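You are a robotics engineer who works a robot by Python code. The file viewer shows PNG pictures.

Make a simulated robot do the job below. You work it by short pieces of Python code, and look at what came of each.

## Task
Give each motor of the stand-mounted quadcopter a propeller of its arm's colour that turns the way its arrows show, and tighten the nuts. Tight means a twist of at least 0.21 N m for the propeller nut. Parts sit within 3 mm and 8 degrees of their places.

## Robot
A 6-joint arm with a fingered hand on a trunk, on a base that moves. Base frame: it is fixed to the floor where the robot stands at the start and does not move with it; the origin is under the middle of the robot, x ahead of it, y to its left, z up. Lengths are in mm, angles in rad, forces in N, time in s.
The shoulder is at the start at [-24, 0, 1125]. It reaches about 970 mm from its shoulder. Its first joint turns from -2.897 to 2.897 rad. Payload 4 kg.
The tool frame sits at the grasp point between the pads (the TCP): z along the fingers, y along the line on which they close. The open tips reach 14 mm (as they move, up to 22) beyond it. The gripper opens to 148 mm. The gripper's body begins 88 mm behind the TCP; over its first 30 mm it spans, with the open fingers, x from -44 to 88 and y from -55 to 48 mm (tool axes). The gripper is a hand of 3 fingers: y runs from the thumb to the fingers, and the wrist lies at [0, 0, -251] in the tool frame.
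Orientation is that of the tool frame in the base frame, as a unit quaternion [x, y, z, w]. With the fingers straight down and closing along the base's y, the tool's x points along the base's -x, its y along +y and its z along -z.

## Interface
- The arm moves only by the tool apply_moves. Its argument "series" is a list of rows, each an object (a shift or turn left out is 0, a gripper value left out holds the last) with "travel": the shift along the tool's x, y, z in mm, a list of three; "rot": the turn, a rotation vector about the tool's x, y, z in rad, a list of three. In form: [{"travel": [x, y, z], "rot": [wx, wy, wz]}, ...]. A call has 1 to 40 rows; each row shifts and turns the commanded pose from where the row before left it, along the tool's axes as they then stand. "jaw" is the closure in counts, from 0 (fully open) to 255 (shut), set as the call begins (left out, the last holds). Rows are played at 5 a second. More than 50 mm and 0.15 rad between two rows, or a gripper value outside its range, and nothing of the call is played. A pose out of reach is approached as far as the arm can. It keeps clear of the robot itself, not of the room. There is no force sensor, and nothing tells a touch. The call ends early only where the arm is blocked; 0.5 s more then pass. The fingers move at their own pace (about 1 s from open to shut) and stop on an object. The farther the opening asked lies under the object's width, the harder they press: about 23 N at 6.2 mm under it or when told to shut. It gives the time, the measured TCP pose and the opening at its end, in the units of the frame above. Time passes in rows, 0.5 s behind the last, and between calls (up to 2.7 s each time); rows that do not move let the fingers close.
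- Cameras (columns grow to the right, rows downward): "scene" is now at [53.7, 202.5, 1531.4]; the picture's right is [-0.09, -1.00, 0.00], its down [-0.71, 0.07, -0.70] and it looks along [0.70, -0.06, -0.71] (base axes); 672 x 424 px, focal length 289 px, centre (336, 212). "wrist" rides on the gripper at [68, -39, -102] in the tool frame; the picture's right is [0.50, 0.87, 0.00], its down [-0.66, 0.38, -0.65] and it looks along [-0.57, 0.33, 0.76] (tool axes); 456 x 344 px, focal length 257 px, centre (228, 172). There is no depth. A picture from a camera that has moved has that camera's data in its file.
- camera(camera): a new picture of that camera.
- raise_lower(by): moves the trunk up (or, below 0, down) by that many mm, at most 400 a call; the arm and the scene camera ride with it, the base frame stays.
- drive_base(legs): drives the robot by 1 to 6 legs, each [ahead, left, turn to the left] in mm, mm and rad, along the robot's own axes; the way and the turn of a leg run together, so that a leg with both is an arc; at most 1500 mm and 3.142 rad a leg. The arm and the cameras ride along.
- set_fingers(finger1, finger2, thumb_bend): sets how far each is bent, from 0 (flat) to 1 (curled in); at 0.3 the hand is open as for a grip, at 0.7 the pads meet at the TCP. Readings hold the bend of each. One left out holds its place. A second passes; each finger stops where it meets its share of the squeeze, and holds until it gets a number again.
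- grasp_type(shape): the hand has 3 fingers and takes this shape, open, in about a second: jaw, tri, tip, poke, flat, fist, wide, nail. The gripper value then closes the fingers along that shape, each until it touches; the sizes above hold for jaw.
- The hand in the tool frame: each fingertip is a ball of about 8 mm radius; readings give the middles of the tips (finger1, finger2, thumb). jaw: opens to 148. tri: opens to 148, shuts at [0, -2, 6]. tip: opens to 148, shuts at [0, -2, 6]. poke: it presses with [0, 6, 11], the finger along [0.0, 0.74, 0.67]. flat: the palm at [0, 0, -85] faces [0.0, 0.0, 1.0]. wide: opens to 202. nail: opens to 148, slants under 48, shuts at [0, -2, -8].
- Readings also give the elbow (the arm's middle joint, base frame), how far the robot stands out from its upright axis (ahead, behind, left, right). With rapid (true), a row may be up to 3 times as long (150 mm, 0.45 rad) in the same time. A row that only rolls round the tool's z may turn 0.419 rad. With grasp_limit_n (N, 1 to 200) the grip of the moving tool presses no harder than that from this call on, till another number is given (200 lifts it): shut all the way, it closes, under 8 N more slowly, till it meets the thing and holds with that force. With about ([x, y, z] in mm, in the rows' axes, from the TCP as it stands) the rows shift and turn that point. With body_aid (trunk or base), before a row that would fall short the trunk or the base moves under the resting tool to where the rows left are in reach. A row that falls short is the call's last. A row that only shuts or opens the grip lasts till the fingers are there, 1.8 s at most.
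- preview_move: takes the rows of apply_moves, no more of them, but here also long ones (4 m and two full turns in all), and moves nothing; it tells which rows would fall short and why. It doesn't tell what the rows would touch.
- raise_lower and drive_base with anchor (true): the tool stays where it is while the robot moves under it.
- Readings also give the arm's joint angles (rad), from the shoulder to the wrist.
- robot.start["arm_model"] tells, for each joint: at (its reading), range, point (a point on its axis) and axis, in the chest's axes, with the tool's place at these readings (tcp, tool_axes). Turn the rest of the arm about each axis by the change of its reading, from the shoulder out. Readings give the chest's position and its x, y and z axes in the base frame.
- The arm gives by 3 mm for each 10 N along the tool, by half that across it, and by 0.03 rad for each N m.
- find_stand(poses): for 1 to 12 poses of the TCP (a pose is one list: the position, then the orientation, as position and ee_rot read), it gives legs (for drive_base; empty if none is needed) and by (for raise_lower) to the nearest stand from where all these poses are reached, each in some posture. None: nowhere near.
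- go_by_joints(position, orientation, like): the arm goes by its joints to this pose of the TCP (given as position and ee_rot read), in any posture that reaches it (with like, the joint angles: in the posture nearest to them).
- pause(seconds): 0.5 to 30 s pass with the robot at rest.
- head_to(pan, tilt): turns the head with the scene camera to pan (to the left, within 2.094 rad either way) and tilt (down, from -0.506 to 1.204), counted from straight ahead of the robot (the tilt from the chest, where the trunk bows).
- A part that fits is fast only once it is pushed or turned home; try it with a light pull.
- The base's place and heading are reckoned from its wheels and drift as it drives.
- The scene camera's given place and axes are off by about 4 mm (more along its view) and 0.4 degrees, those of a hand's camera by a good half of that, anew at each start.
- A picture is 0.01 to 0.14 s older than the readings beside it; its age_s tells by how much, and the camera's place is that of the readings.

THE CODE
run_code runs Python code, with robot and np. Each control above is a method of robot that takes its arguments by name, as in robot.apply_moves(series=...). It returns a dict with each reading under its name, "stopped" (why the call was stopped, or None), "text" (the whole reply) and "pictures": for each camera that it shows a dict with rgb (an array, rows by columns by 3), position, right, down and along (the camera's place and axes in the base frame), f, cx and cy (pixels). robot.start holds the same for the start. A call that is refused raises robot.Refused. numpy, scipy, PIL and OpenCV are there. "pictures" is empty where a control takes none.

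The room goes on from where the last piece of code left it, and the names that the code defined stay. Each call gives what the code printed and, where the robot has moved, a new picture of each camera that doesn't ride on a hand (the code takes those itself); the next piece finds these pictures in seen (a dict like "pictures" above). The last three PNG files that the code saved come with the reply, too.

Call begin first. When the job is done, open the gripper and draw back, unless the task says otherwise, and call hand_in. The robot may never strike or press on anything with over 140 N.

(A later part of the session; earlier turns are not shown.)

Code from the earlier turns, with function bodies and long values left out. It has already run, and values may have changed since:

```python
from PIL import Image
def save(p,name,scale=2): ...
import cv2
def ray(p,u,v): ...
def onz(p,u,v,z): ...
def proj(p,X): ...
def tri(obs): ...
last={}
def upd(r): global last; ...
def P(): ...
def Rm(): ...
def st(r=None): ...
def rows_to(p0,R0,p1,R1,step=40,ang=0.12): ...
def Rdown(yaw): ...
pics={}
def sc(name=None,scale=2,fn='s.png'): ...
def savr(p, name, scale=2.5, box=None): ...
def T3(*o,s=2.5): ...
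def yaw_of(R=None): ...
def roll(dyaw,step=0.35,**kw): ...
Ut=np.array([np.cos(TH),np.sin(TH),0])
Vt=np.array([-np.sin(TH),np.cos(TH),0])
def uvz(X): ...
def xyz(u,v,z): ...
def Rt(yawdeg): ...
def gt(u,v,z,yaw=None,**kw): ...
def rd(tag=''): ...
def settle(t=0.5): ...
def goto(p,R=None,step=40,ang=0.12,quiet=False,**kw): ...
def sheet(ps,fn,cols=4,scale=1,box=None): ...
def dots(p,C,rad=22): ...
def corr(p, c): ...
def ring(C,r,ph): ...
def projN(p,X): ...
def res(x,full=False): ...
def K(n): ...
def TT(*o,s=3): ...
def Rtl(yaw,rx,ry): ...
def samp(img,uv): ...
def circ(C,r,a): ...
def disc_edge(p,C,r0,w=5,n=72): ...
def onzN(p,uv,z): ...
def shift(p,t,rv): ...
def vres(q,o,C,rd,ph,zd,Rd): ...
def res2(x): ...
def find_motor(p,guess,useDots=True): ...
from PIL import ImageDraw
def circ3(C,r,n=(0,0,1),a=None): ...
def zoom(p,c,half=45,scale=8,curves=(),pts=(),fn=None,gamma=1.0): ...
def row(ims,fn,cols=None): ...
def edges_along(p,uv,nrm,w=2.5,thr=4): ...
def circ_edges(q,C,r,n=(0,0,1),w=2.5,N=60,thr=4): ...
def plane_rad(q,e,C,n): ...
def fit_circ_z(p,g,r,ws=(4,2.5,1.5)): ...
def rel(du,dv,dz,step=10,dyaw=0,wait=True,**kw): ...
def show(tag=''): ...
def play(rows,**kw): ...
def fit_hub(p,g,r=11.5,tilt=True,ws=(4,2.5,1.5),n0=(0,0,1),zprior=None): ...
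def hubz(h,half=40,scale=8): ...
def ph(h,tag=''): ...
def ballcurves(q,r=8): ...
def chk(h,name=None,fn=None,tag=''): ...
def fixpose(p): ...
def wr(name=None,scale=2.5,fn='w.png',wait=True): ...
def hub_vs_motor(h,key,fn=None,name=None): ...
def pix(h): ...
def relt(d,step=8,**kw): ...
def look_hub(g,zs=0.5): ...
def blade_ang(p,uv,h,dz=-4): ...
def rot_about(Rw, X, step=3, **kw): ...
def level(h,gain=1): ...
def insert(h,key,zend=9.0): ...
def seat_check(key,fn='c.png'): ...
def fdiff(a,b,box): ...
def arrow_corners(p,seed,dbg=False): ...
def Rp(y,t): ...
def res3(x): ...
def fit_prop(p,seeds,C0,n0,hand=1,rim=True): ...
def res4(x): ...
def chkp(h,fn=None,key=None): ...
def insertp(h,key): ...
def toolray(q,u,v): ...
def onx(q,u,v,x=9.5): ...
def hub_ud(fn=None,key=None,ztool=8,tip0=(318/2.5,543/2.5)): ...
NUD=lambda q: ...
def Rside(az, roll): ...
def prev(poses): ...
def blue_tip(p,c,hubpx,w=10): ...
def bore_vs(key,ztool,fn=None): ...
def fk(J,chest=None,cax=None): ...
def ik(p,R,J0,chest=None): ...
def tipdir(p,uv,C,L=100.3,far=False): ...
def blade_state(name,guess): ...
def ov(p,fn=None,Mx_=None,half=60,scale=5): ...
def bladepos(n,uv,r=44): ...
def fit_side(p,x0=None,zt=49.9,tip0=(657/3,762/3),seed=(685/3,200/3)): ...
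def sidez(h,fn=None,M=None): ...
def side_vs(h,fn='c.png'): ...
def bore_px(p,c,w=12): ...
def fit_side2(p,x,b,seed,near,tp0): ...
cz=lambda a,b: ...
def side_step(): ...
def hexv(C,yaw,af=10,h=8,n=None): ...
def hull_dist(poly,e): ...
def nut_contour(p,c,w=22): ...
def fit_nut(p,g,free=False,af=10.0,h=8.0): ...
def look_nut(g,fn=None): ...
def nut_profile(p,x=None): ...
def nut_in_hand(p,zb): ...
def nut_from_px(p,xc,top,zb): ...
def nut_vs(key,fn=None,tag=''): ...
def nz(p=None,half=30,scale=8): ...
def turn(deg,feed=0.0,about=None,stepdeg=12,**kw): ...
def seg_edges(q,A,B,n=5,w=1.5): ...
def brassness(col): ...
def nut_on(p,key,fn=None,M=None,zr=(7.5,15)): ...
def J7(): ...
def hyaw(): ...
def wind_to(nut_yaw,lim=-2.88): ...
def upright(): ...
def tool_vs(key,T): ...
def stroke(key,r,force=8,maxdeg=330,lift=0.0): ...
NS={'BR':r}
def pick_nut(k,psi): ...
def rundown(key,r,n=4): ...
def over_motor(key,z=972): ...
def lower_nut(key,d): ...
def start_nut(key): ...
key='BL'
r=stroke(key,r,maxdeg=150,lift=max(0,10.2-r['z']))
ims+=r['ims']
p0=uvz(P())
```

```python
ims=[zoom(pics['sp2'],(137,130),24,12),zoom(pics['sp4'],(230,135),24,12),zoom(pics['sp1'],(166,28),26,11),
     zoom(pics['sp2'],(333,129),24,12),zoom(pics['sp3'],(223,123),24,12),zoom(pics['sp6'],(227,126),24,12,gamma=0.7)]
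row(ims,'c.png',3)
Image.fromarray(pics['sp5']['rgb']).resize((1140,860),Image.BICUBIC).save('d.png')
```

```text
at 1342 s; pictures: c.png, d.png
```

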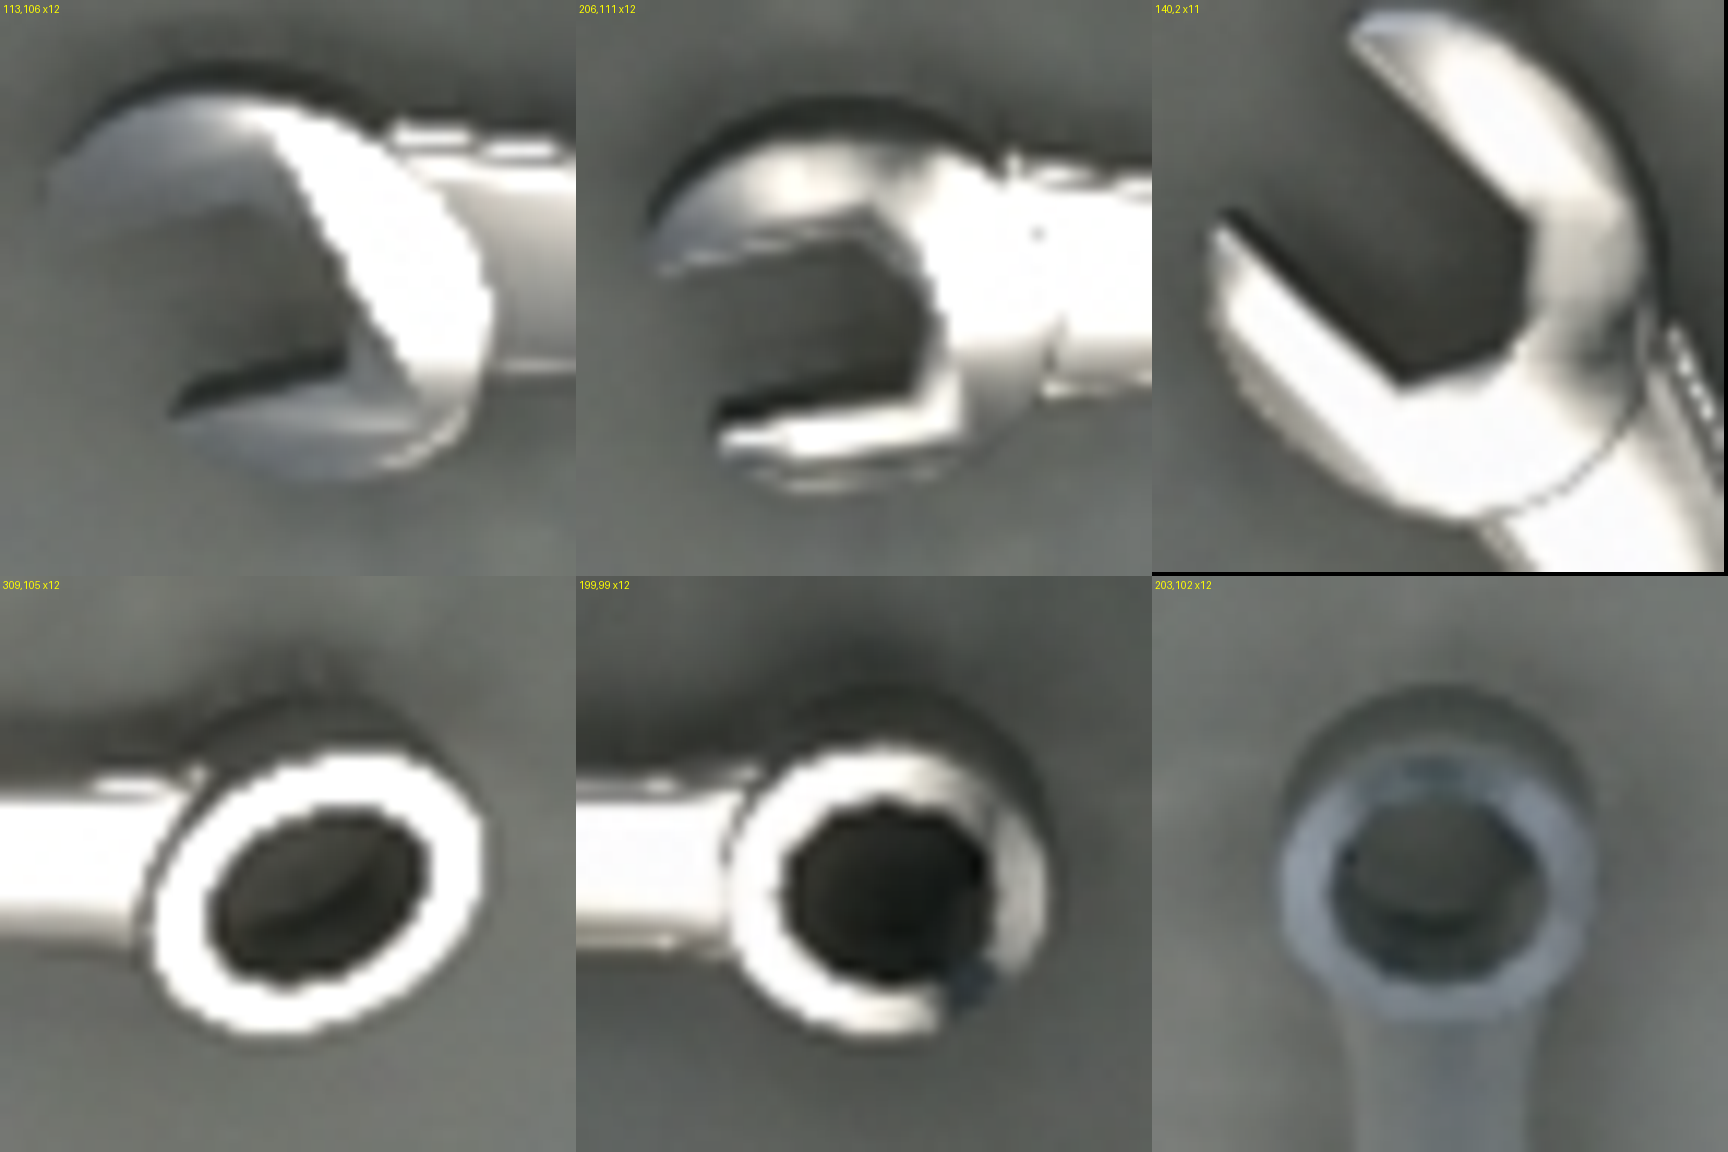

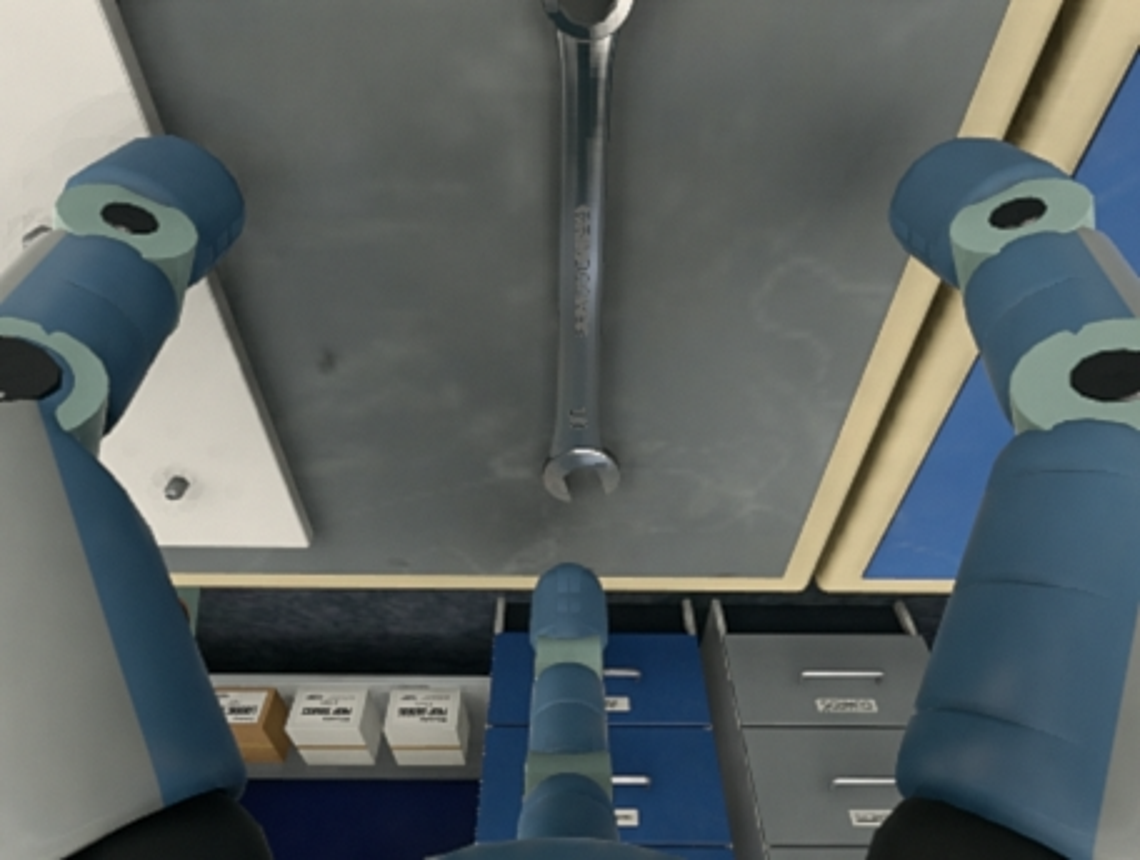

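```python
def T3(obs):
    A=np.zeros((3,3)); b=np.zeros(3); rs=[]
    for n,x,y in obs:
        q=K(n); d=ray(q,x,y); d=d[1] if isinstance(d,tuple) else d; d=d/np.linalg.norm(d); M_=np.eye(3)-np.outer(d,d); A+=M_; b+=M_@q['position']; rs.append((M_,q['position']))
    X=np.linalg.solve(A,b); return uvz(X),np.round([np.linalg.norm(m@(X-o)) for m,o in rs],2)
print('ring',T3([('sp2',335.5,131.5),('sp3',225.1,125.25),('sp6',227,127.6),('sp1',261.2,174)]))
print('cornerA',T3([('sp1',174.4,21.8),('sp4',230.3,130.3),('sp2',133.8,123.1)]))
print('cornerB',T3([('sp1',162.5,37.6),('sp4',234.3,144.3),('sp2',141.8,137)]))
print('tipA',T3([('sp1',158,5.6),('sp4',213,133.5),('sp2',117.6,126.4)]))
print('tipB',T3([('sp1',146,22.5),('sp4',218,146.8),('sp2',127.3,140.8)]))
print('"10"',T3([('sp1',192,64.5),('sp4',266,137),('sp2',173.2,129.3),('sp5',231.6,167)]))
def rect(p,z,u0,u1,v0,v1,s=10,gamma=0.8):
    q=K(p); U,V=np.meshgrid(np.arange(u0,u1,1/s),np.arange(v1,v0,-1/s))
    X=U[...,None]*Ut+V[...,None]*Vt+np.array([0,0,z]); px=projN(q,X.reshape(-1,3)).reshape(U.shape+(2,))-0.5
    im=cv2.remap(q['rgb'],px[...,0].astype(np.float32),px[...,1].astype(np.float32),cv2.INTER_CUBIC)
    im=Image.fromarray((255*(im/255.)**gamma).astype(np.uint8)); d=ImageDraw.Draw(im)
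    for u in range(int(np.ceil(u0/10)*10),int(u1),10): d.line([((u-u0)*s,0),((u-u0)*s,8)],fill=(255,255,0)); d.text(((u-u0)*s+2,8),str(u),fill=(255,255,0))
    for v in range(int(np.ceil(v0/10)*10),int(v1),10): d.line([(0,(v1-v)*s),(8,(v1-v)*s)],fill=(255,255,0)); d.text((10,(v1-v)*s),str(v),fill=(255,255,0))
    return im
row([rect(n,825.5,575,740,-478,-442) for n in ('sp1','sp2','sp5','sp6')],'c.png',1)
```

```text
ring (array([ 720.54, -458.66,  824.93]), array([0.93, 0.87, 0.37, 0.66]))
cornerA (array([ 600.1 , -453.85,  824.11]), array([1.47, 1.25, 0.53]))
cornerB (array([ 602.79, -464.1 ,  824.  ]), array([1.14, 1.31, 0.66]))
tipA (array([ 589.62, -456.7 ,  823.38]), array([1.06, 1.06, 0.51]))
tipB (array([ 592.43, -467.66,  822.32]), array([0.99, 0.94, 0.41]))
"10" (array([ 622.83, -458.88,  823.29]), array([1.25, 1.29, 0.54, 0.28]))
at 1342 s; pictures: c.png
```

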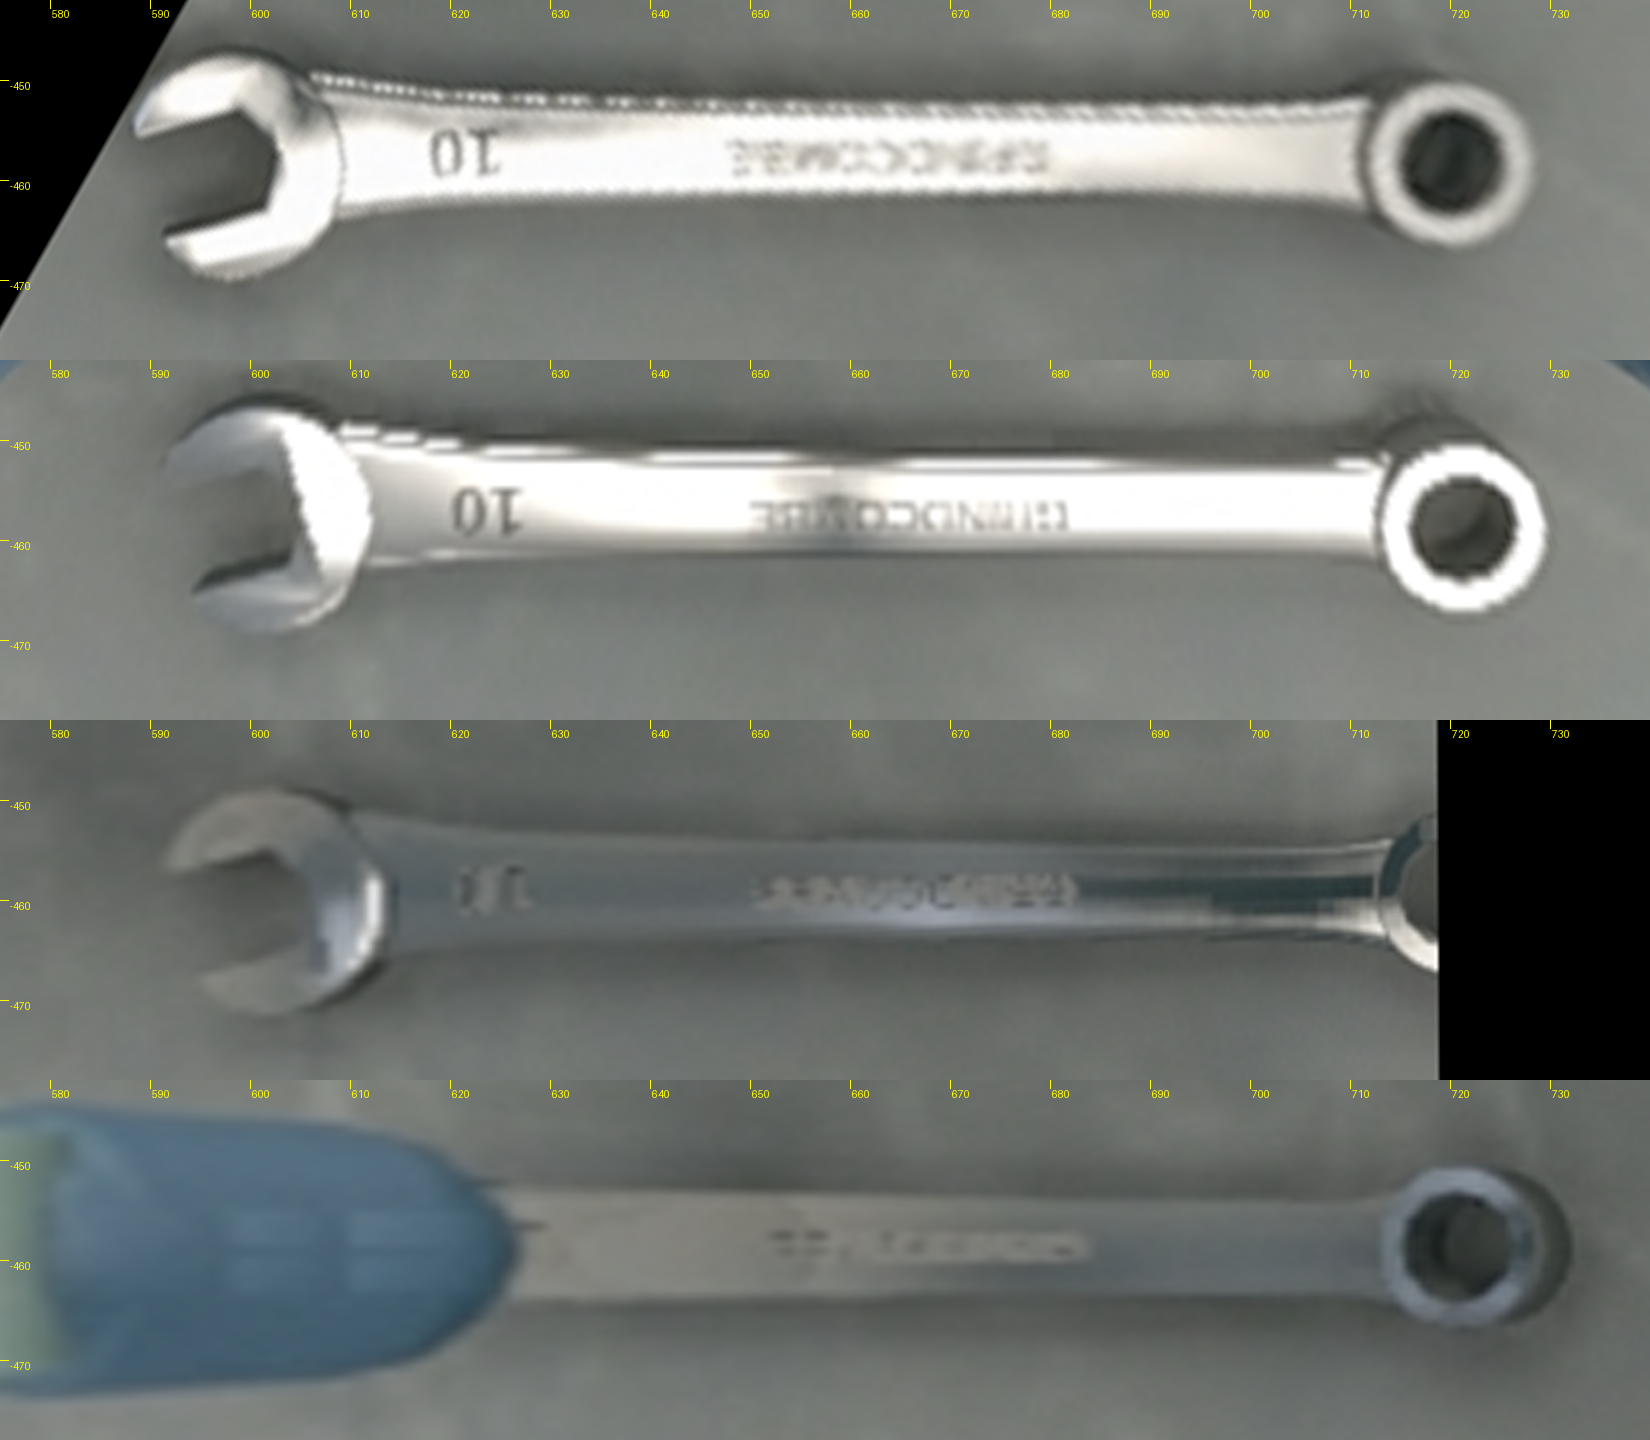

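```python
gt(680,-455,880,-120,quiet=True); play([{}]*2,jaw=205); gt(654,-453.6,870,-10,ang=0.14,quiet=True); gt(654,-453.6,836,0,step=10); upright(); print(J7())
p=wr('sp7'); show(); rect('sp7',823.5,575,740,-478,-442).save('c.png')
```

```text
at [ 654.38 -452.85  834.2 ] err [ 0.38  0.75 -1.8 ] ang [0.   0.   0.16] t 1353.9
-2.63
 TCP [ 654.4  -452.75  834.2 ] yaw 0.2 tilt uv [0. 0.] open 28.7 tips [[18.8, 11.6, -8.4], [-18.9, 11.6, -8.8], [-0.5, -22.4, -8.4]] t 1354.4
at 1354 s; pictures: scene, w.png, c.png
```

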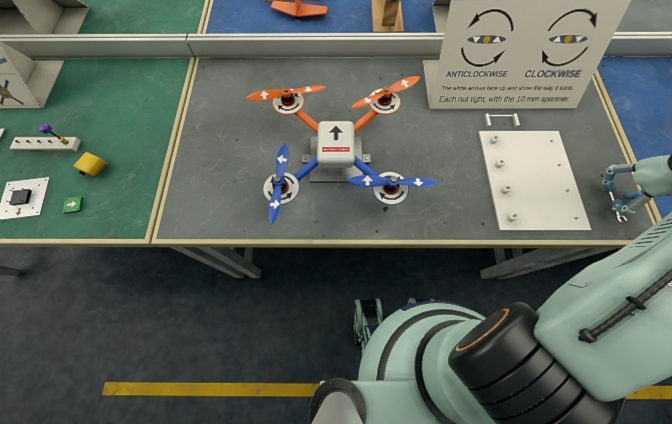

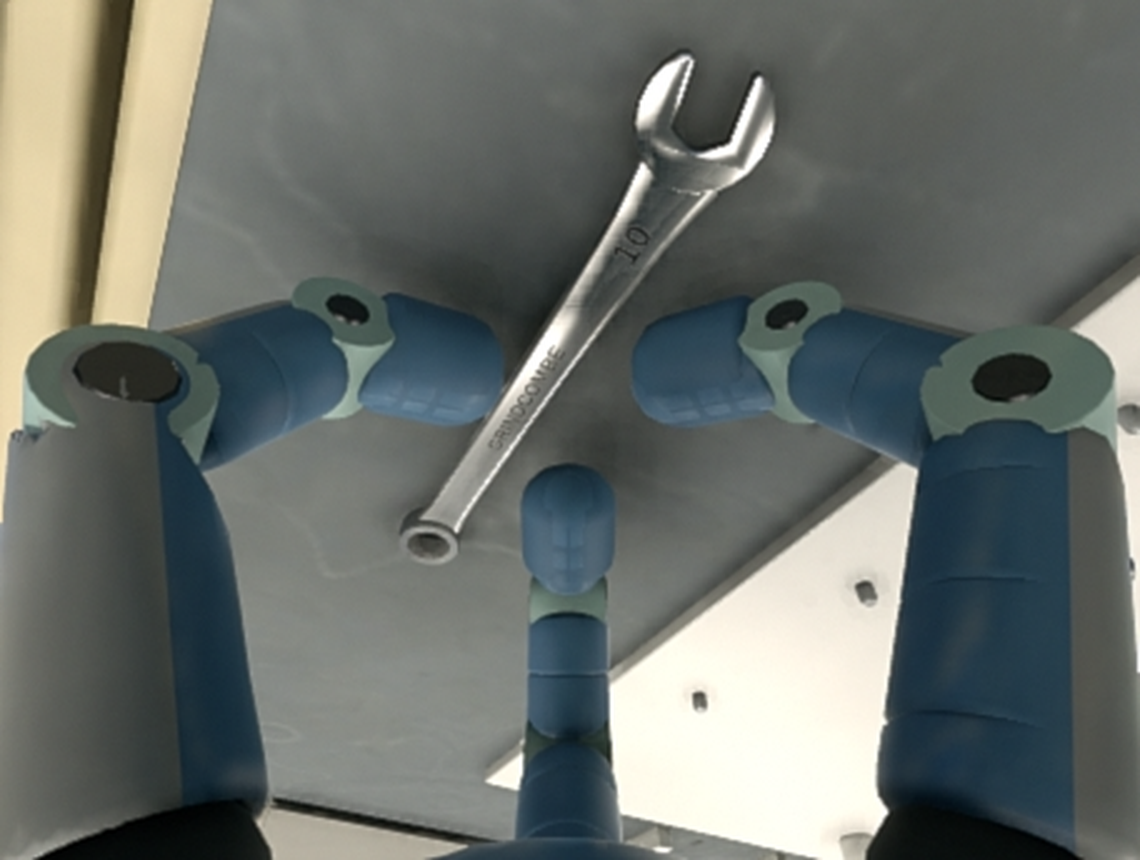

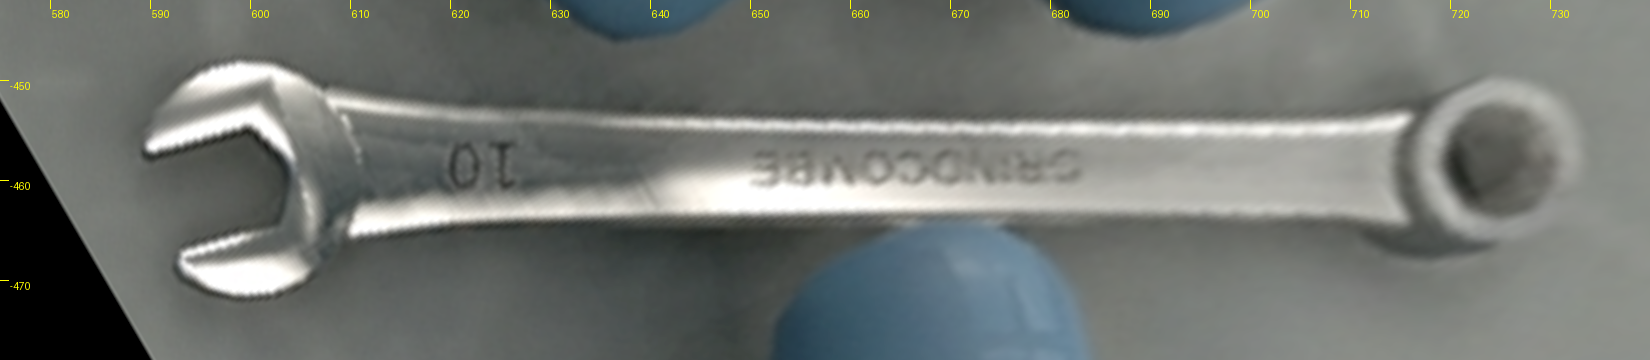

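```python
rel(0,-0.7,-9,step=3); show()
ims=[]
for i in range(7):
    t0=np.array(last['fingertips']); rel(0,0,-1.0); p=wr('t',fn=None,wait=False); ch=(np.abs(np.array(last['fingertips'])-t0).max(1)>0.01).sum()
    print(uvz(P()),ch,last['fingertips']); ims.append(zoom(p,(228,150),50,4,gamma=0.8))
    if ch>=2: break
row(ims,'c.png',4); wr('sp8')
```

```text
TCP [ 653.33 -454.84  826.1 ] yaw 0.2 tilt uv [0. 0.] open 28.7 tips [[18.8, 11.6, -8.4], [-18.9, 11.6, -8.8], [-0.5, -22.4, -8.4]] t 1356.1
[ 652.6  -454.86  825.9 ] 0 [[18.8, 11.6, -8.4], [-18.9, 11.6, -8.8], [-0.5, -22.4, -8.4]]
[ 653.87 -454.37  824.9 ] 0 [[18.8, 11.6, -8.4], [-18.9, 11.6, -8.8], [-0.5, -22.4, -8.4]]
[ 652.67 -454.98  823.9 ] 0 [[18.8, 11.6, -8.4], [-18.9, 11.6, -8.8], [-0.5, -22.4, -8.4]]
[ 653.55 -454.39  822.6 ] 0 [[18.8, 11.6, -8.4], [-18.9, 11.6, -8.8], [-0.5, -22.4, -8.4]]
[ 652.97 -454.65  822.  ] 0 [[18.8, 11.6, -8.4], [-18.9, 11.6, -8.8], [-0.5, -22.4, -8.4]]
[ 652.48 -454.93  821.5 ] 0 [[18.8, 11.6, -8.4], [-18.9, 11.6, -8.8], [-0.5, -22.4, -8.4]]
[ 652.95 -455.88  819.3 ] 0 [[18.8, 11.6, -8.4], [-18.9, 11.6, -8.8], [-0.5, -22.4, -8.4]]
at 1364 s; pictures: scene, c.png, w.png
```

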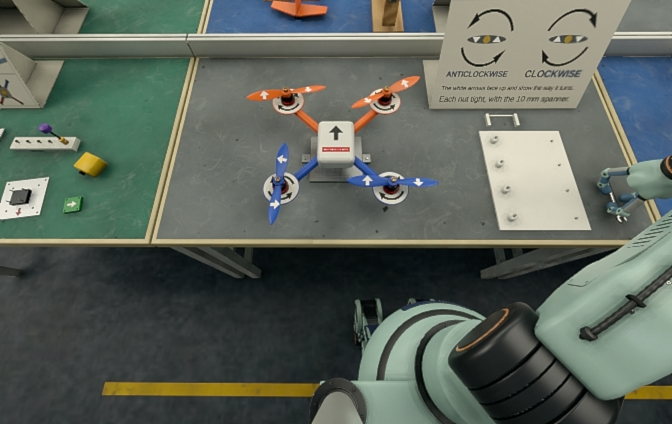

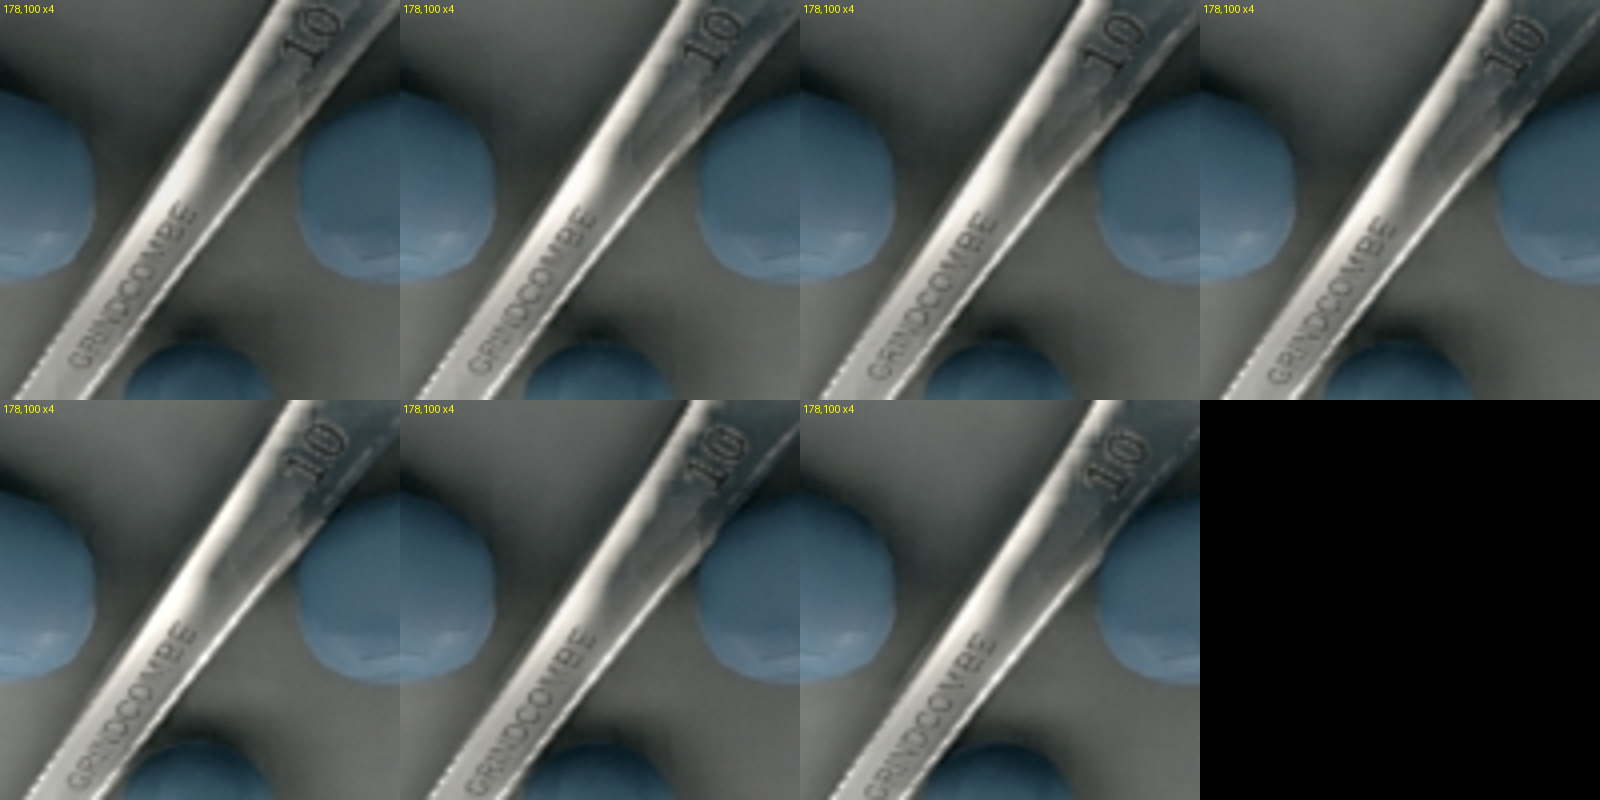

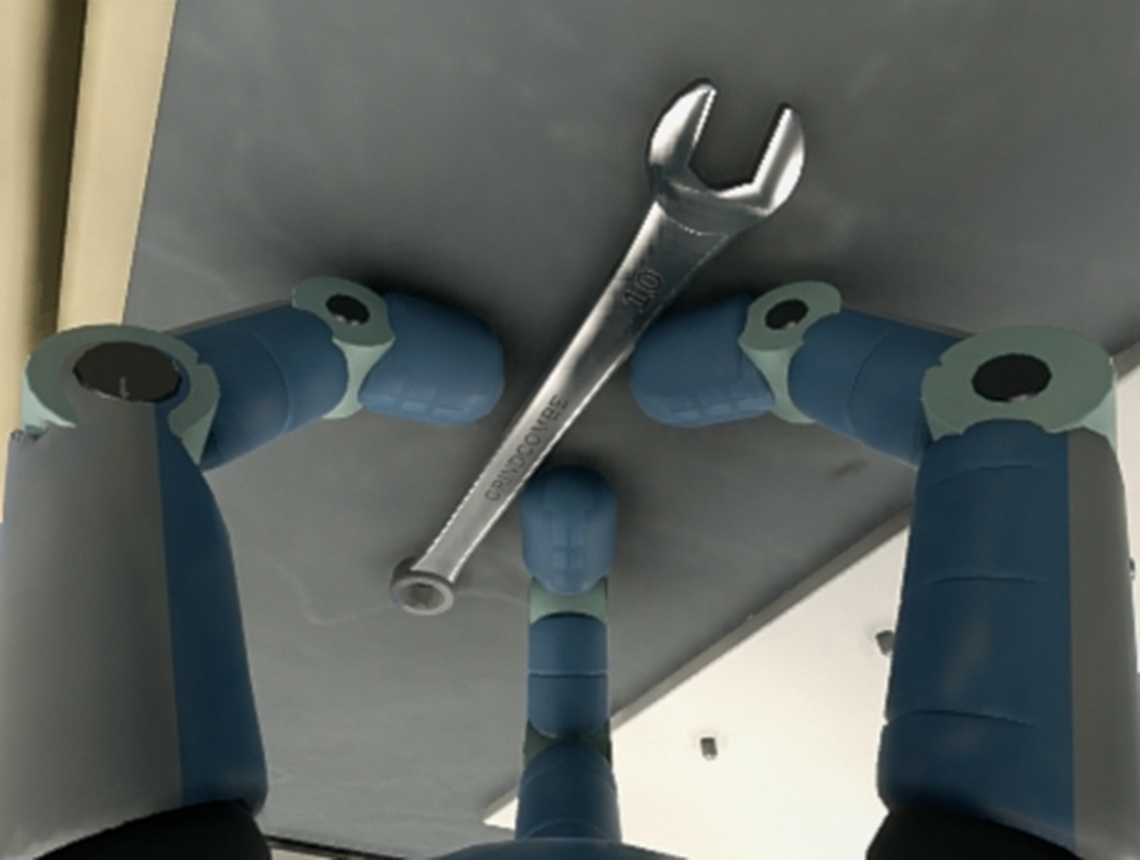

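```python
rel(0,1.2,0); ims=[]
def ecc_shift(a,b,box):
    x0,y0,x1,y1=box; A=cv2.cvtColor(a['rgb'],cv2.COLOR_RGB2GRAY).astype(np.float32); B=cv2.cvtColor(b['rgb'],cv2.COLOR_RGB2GRAY).astype(np.float32)
    W=np.array([[1,0,x0],[0,1,y0]],np.float32)
    cc,W=cv2.findTransformECC(A[y0:y1,x0:x1],B,W,cv2.MOTION_TRANSLATION,(3,60,1e-5),None,1); return np.round(W[:,2]-[x0,y0],2),round(cc,3)
pa=wr('t',fn=None,wait=False)
for i in range(4):
    t0=np.array(last['fingertips']); rel(0,0,-0.9); p=wr('t',fn=None,wait=False); ch=(np.abs(np.array(last['fingertips'])-t0).max(1)>0.01).sum()
    s=ecc_shift(pa,p,(250,25,330,100)); print(uvz(P()),ch,last['fingertips'],s); pa=p
    if ch>=1: break
wr('sp8')
```

```text
[ 653.22 -452.13  821.4 ] 0 [[18.8, 11.6, -8.4], [-18.9, 11.6, -8.8], [-0.5, -22.4, -8.4]] (array([-1.54, -0.56]), 0.983)
[ 653.17 -452.32  821.1 ] 2 [[21.2, 10.9, -8.5], [-18.9, 11.6, -8.8], [-0.2, -21.9, -9.5]] (array([0.67, 0.44]), 0.991)
at 1367 s; pictures: scene, w.png
```

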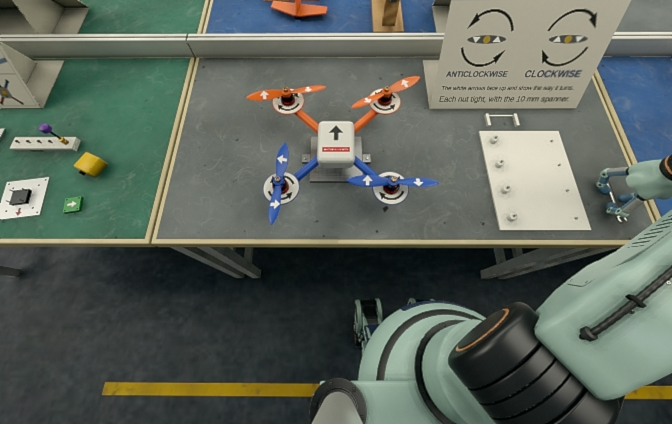

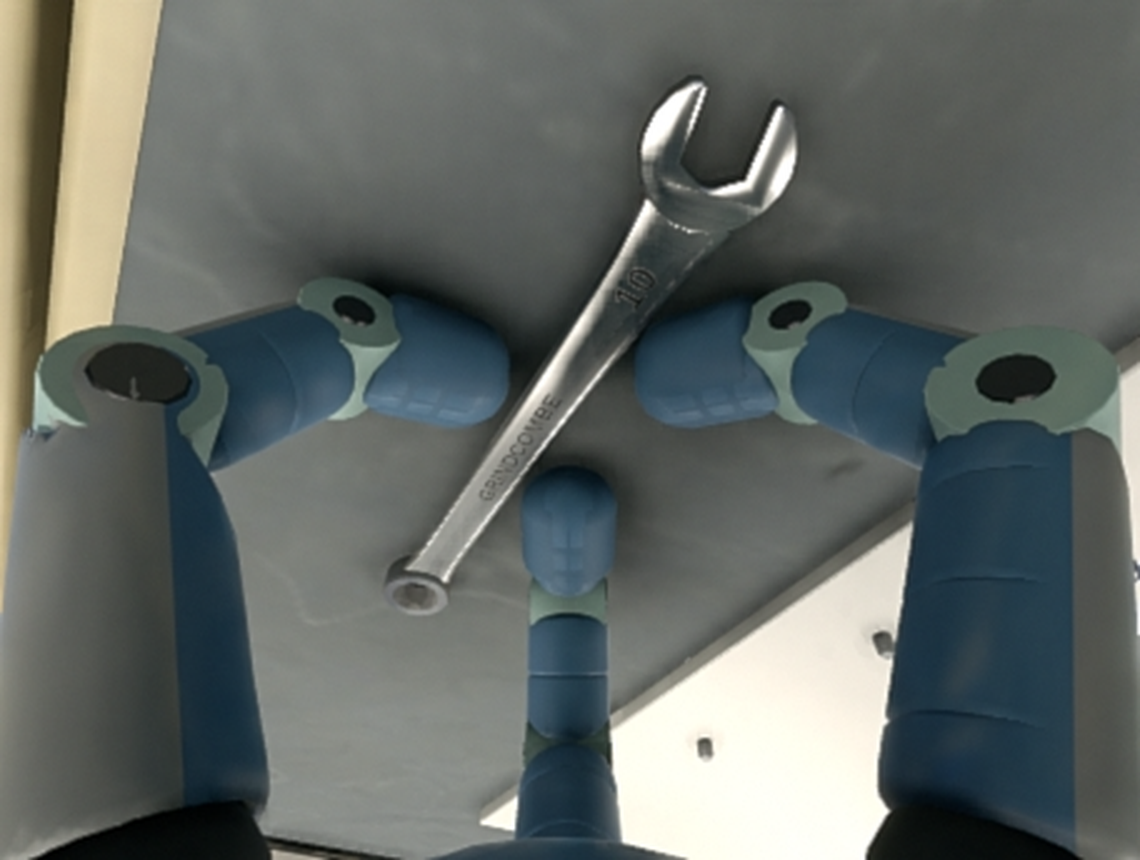

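```python
SP_PICK=(P().copy(),Rm().copy())
play([{}]*6,jaw=255,grasp_limit_n=5); settle(); wr('sp9',fn=None); show()
rel(0,0,5,step=3); wr('sp10',fn=None); show()
row([Image.fromarray(pics[n]['rgb'][10:270,130:350]).resize((880,1040),Image.BICUBIC) for n in ('sp9','sp10')],'c.png')
```

```text
TCP [ 652.97 -452.68  820.5 ] yaw 0.3 tilt uv [-0.01 -0.11] open 8.8 tips [[6.6, 4.9, -8.8], [-6.6, 5.2, -7.5], [0.3, -16.9, -8.8]] t 1369.6
 TCP [ 653.71 -452.26  823.1 ] yaw 0.2 tilt uv [0. 0.] open 8.3 tips [[7.5, 4.0, -8.2], [-6.6, 5.2, -7.5], [0.2, -17.0, -7.2]] t 1371.4
at 1371 s; pictures: scene, c.png
```

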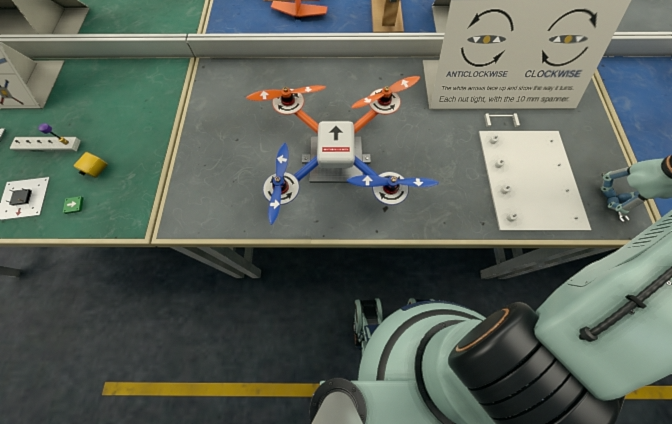

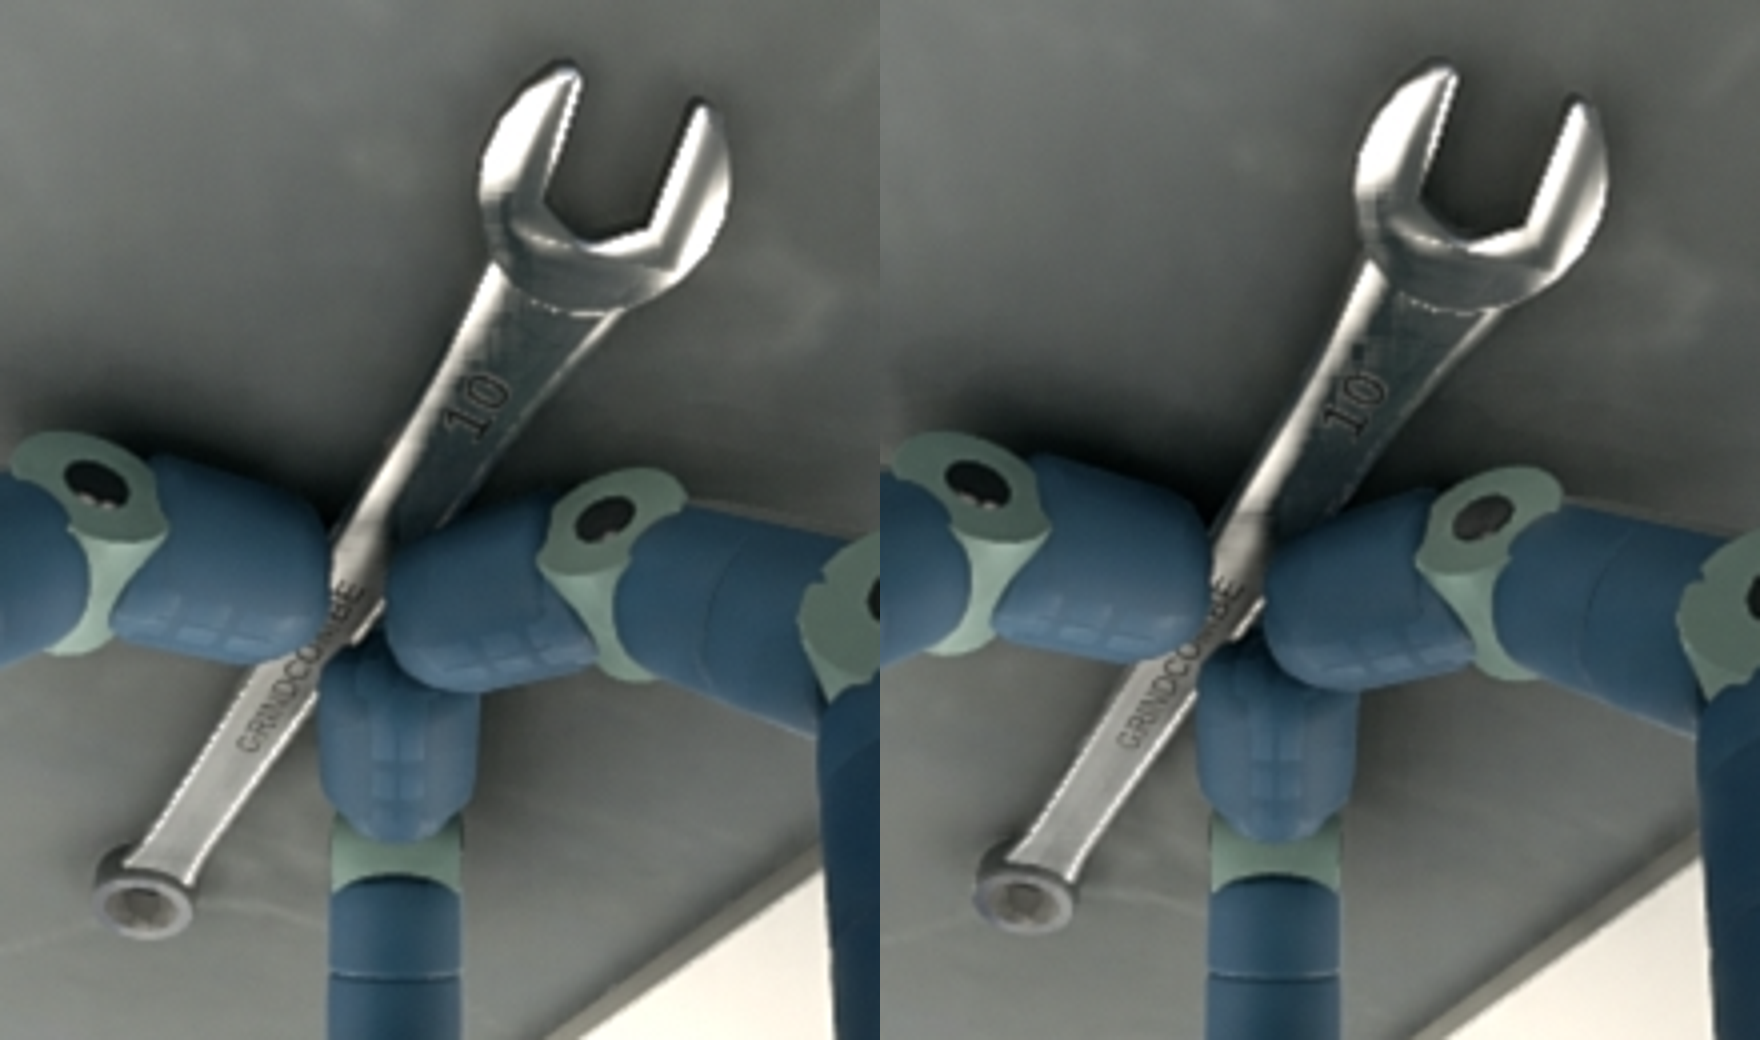

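```python
ref=pics['sp10']; ims=[]
for F in (9,14,22):
    play([{}]*5,jaw=255,grasp_limit_n=F); settle(); p=wr('spF%d'%F,fn=None,wait=False); show(F)
    print('  head',ecc_shift(ref,p,(245,20,318,90)),'ring',ecc_shift(ref,p,(148,215,184,250)),'text',ecc_shift(ref,p,(186,175,206,202)))
    ims.append(Image.fromarray(p['rgb'][10:270,130:350]).resize((660,780),Image.BICUBIC))
row(ims,'c.png')
```

```text
9 TCP [ 653.71 -452.26  823.1 ] yaw 0.2 tilt uv [0. 0.] open 7.0 tips [[7.5, 4.0, -8.2], [-6.6, 5.2, -7.5], [0.5, -15.8, -7.3]] t 1372.9
  head (array([ 0.07, -0.24]), 0.807) ring (array([ 0.63, -0.62]), 0.934) text (array([ 0.5 , -0.28]), 0.941)
14 TCP [ 653.71 -452.26  823.1 ] yaw 0.2 tilt uv [0. 0.] open 7.0 tips [[7.5, 4.0, -8.2], [-6.6, 5.2, -7.5], [0.5, -15.8, -7.3]] t 1374.5
  head (array([ 0.08, -0.24]), 0.815) ring (array([ 0.62, -0.61]), 0.934) text (array([ 0.54, -0.28]), 0.942)
22 TCP [ 653.71 -452.26  823.1 ] yaw 0.2 tilt uv [0. 0.] open 7.0 tips [[7.5, 4.0, -8.2], [-6.6, 5.2, -7.5], [0.5, -15.8, -7.3]] t 1376.1
  head (array([ 0.07, -0.22]), 0.815) ring (array([ 0.64, -0.57]), 0.935) text (array([ 0.52, -0.28]), 0.943)
at 1376 s; pictures: scene, c.png
```

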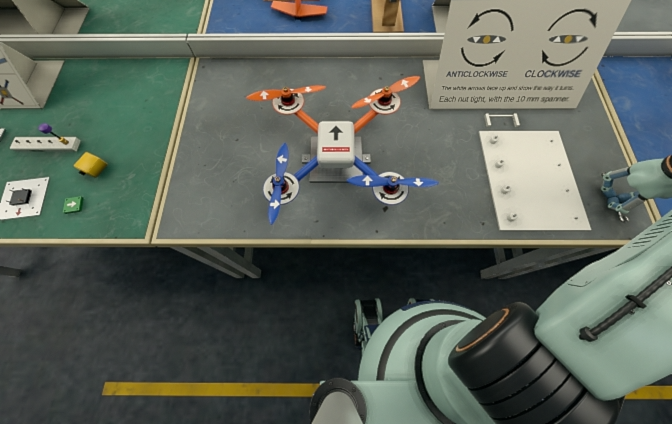

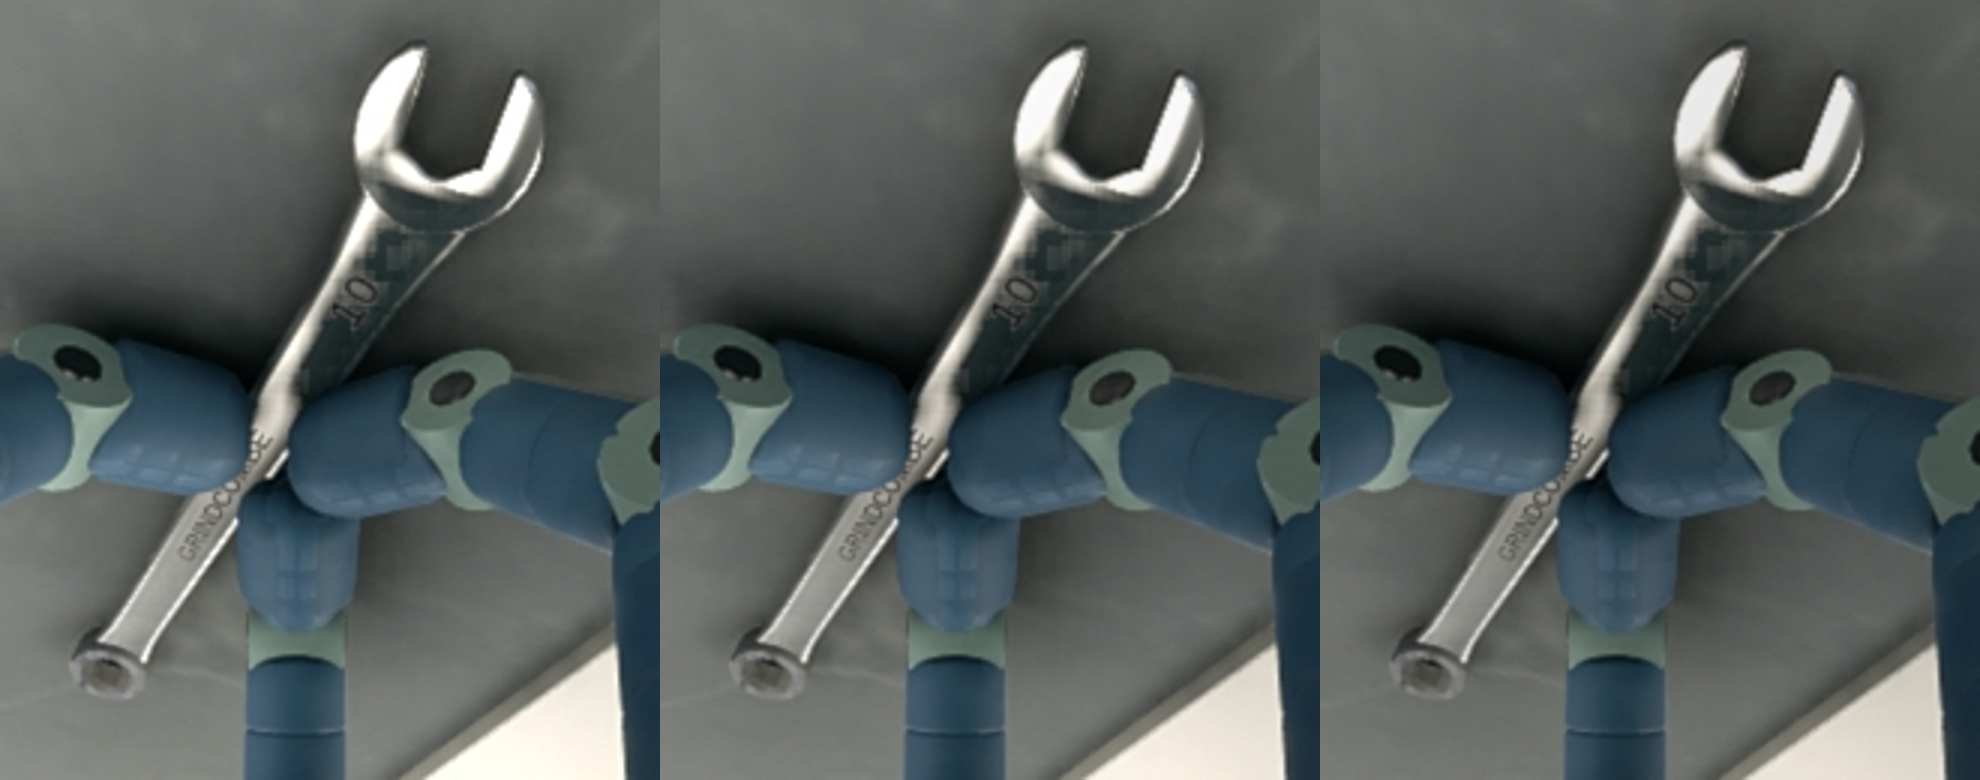

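```python
rel(0,0,24,step=8); pa=wr('t',fn=None,wait=False); print(ecc_shift(pics['spF22'],pa,(215,95,250,125)))
p0=uvz(P()); rel(645-p0[0],-325-p0[1],0,step=12); p=wr('pin0'); show()
rect('pin0',825.8,585,700,-360,-310,s=10).save('c.png')
```

```text
(array([-0.03, -0.04]), 0.982)
 TCP [ 645.11 -323.93  847.1 ] yaw 0.2 tilt uv [0. 0.] open 7.0 tips [[7.5, 4.0, -8.2], [-6.6, 5.2, -7.5], [0.5, -15.8, -7.3]] t 1381.2
at 1381 s; pictures: scene, w.png, c.png
```

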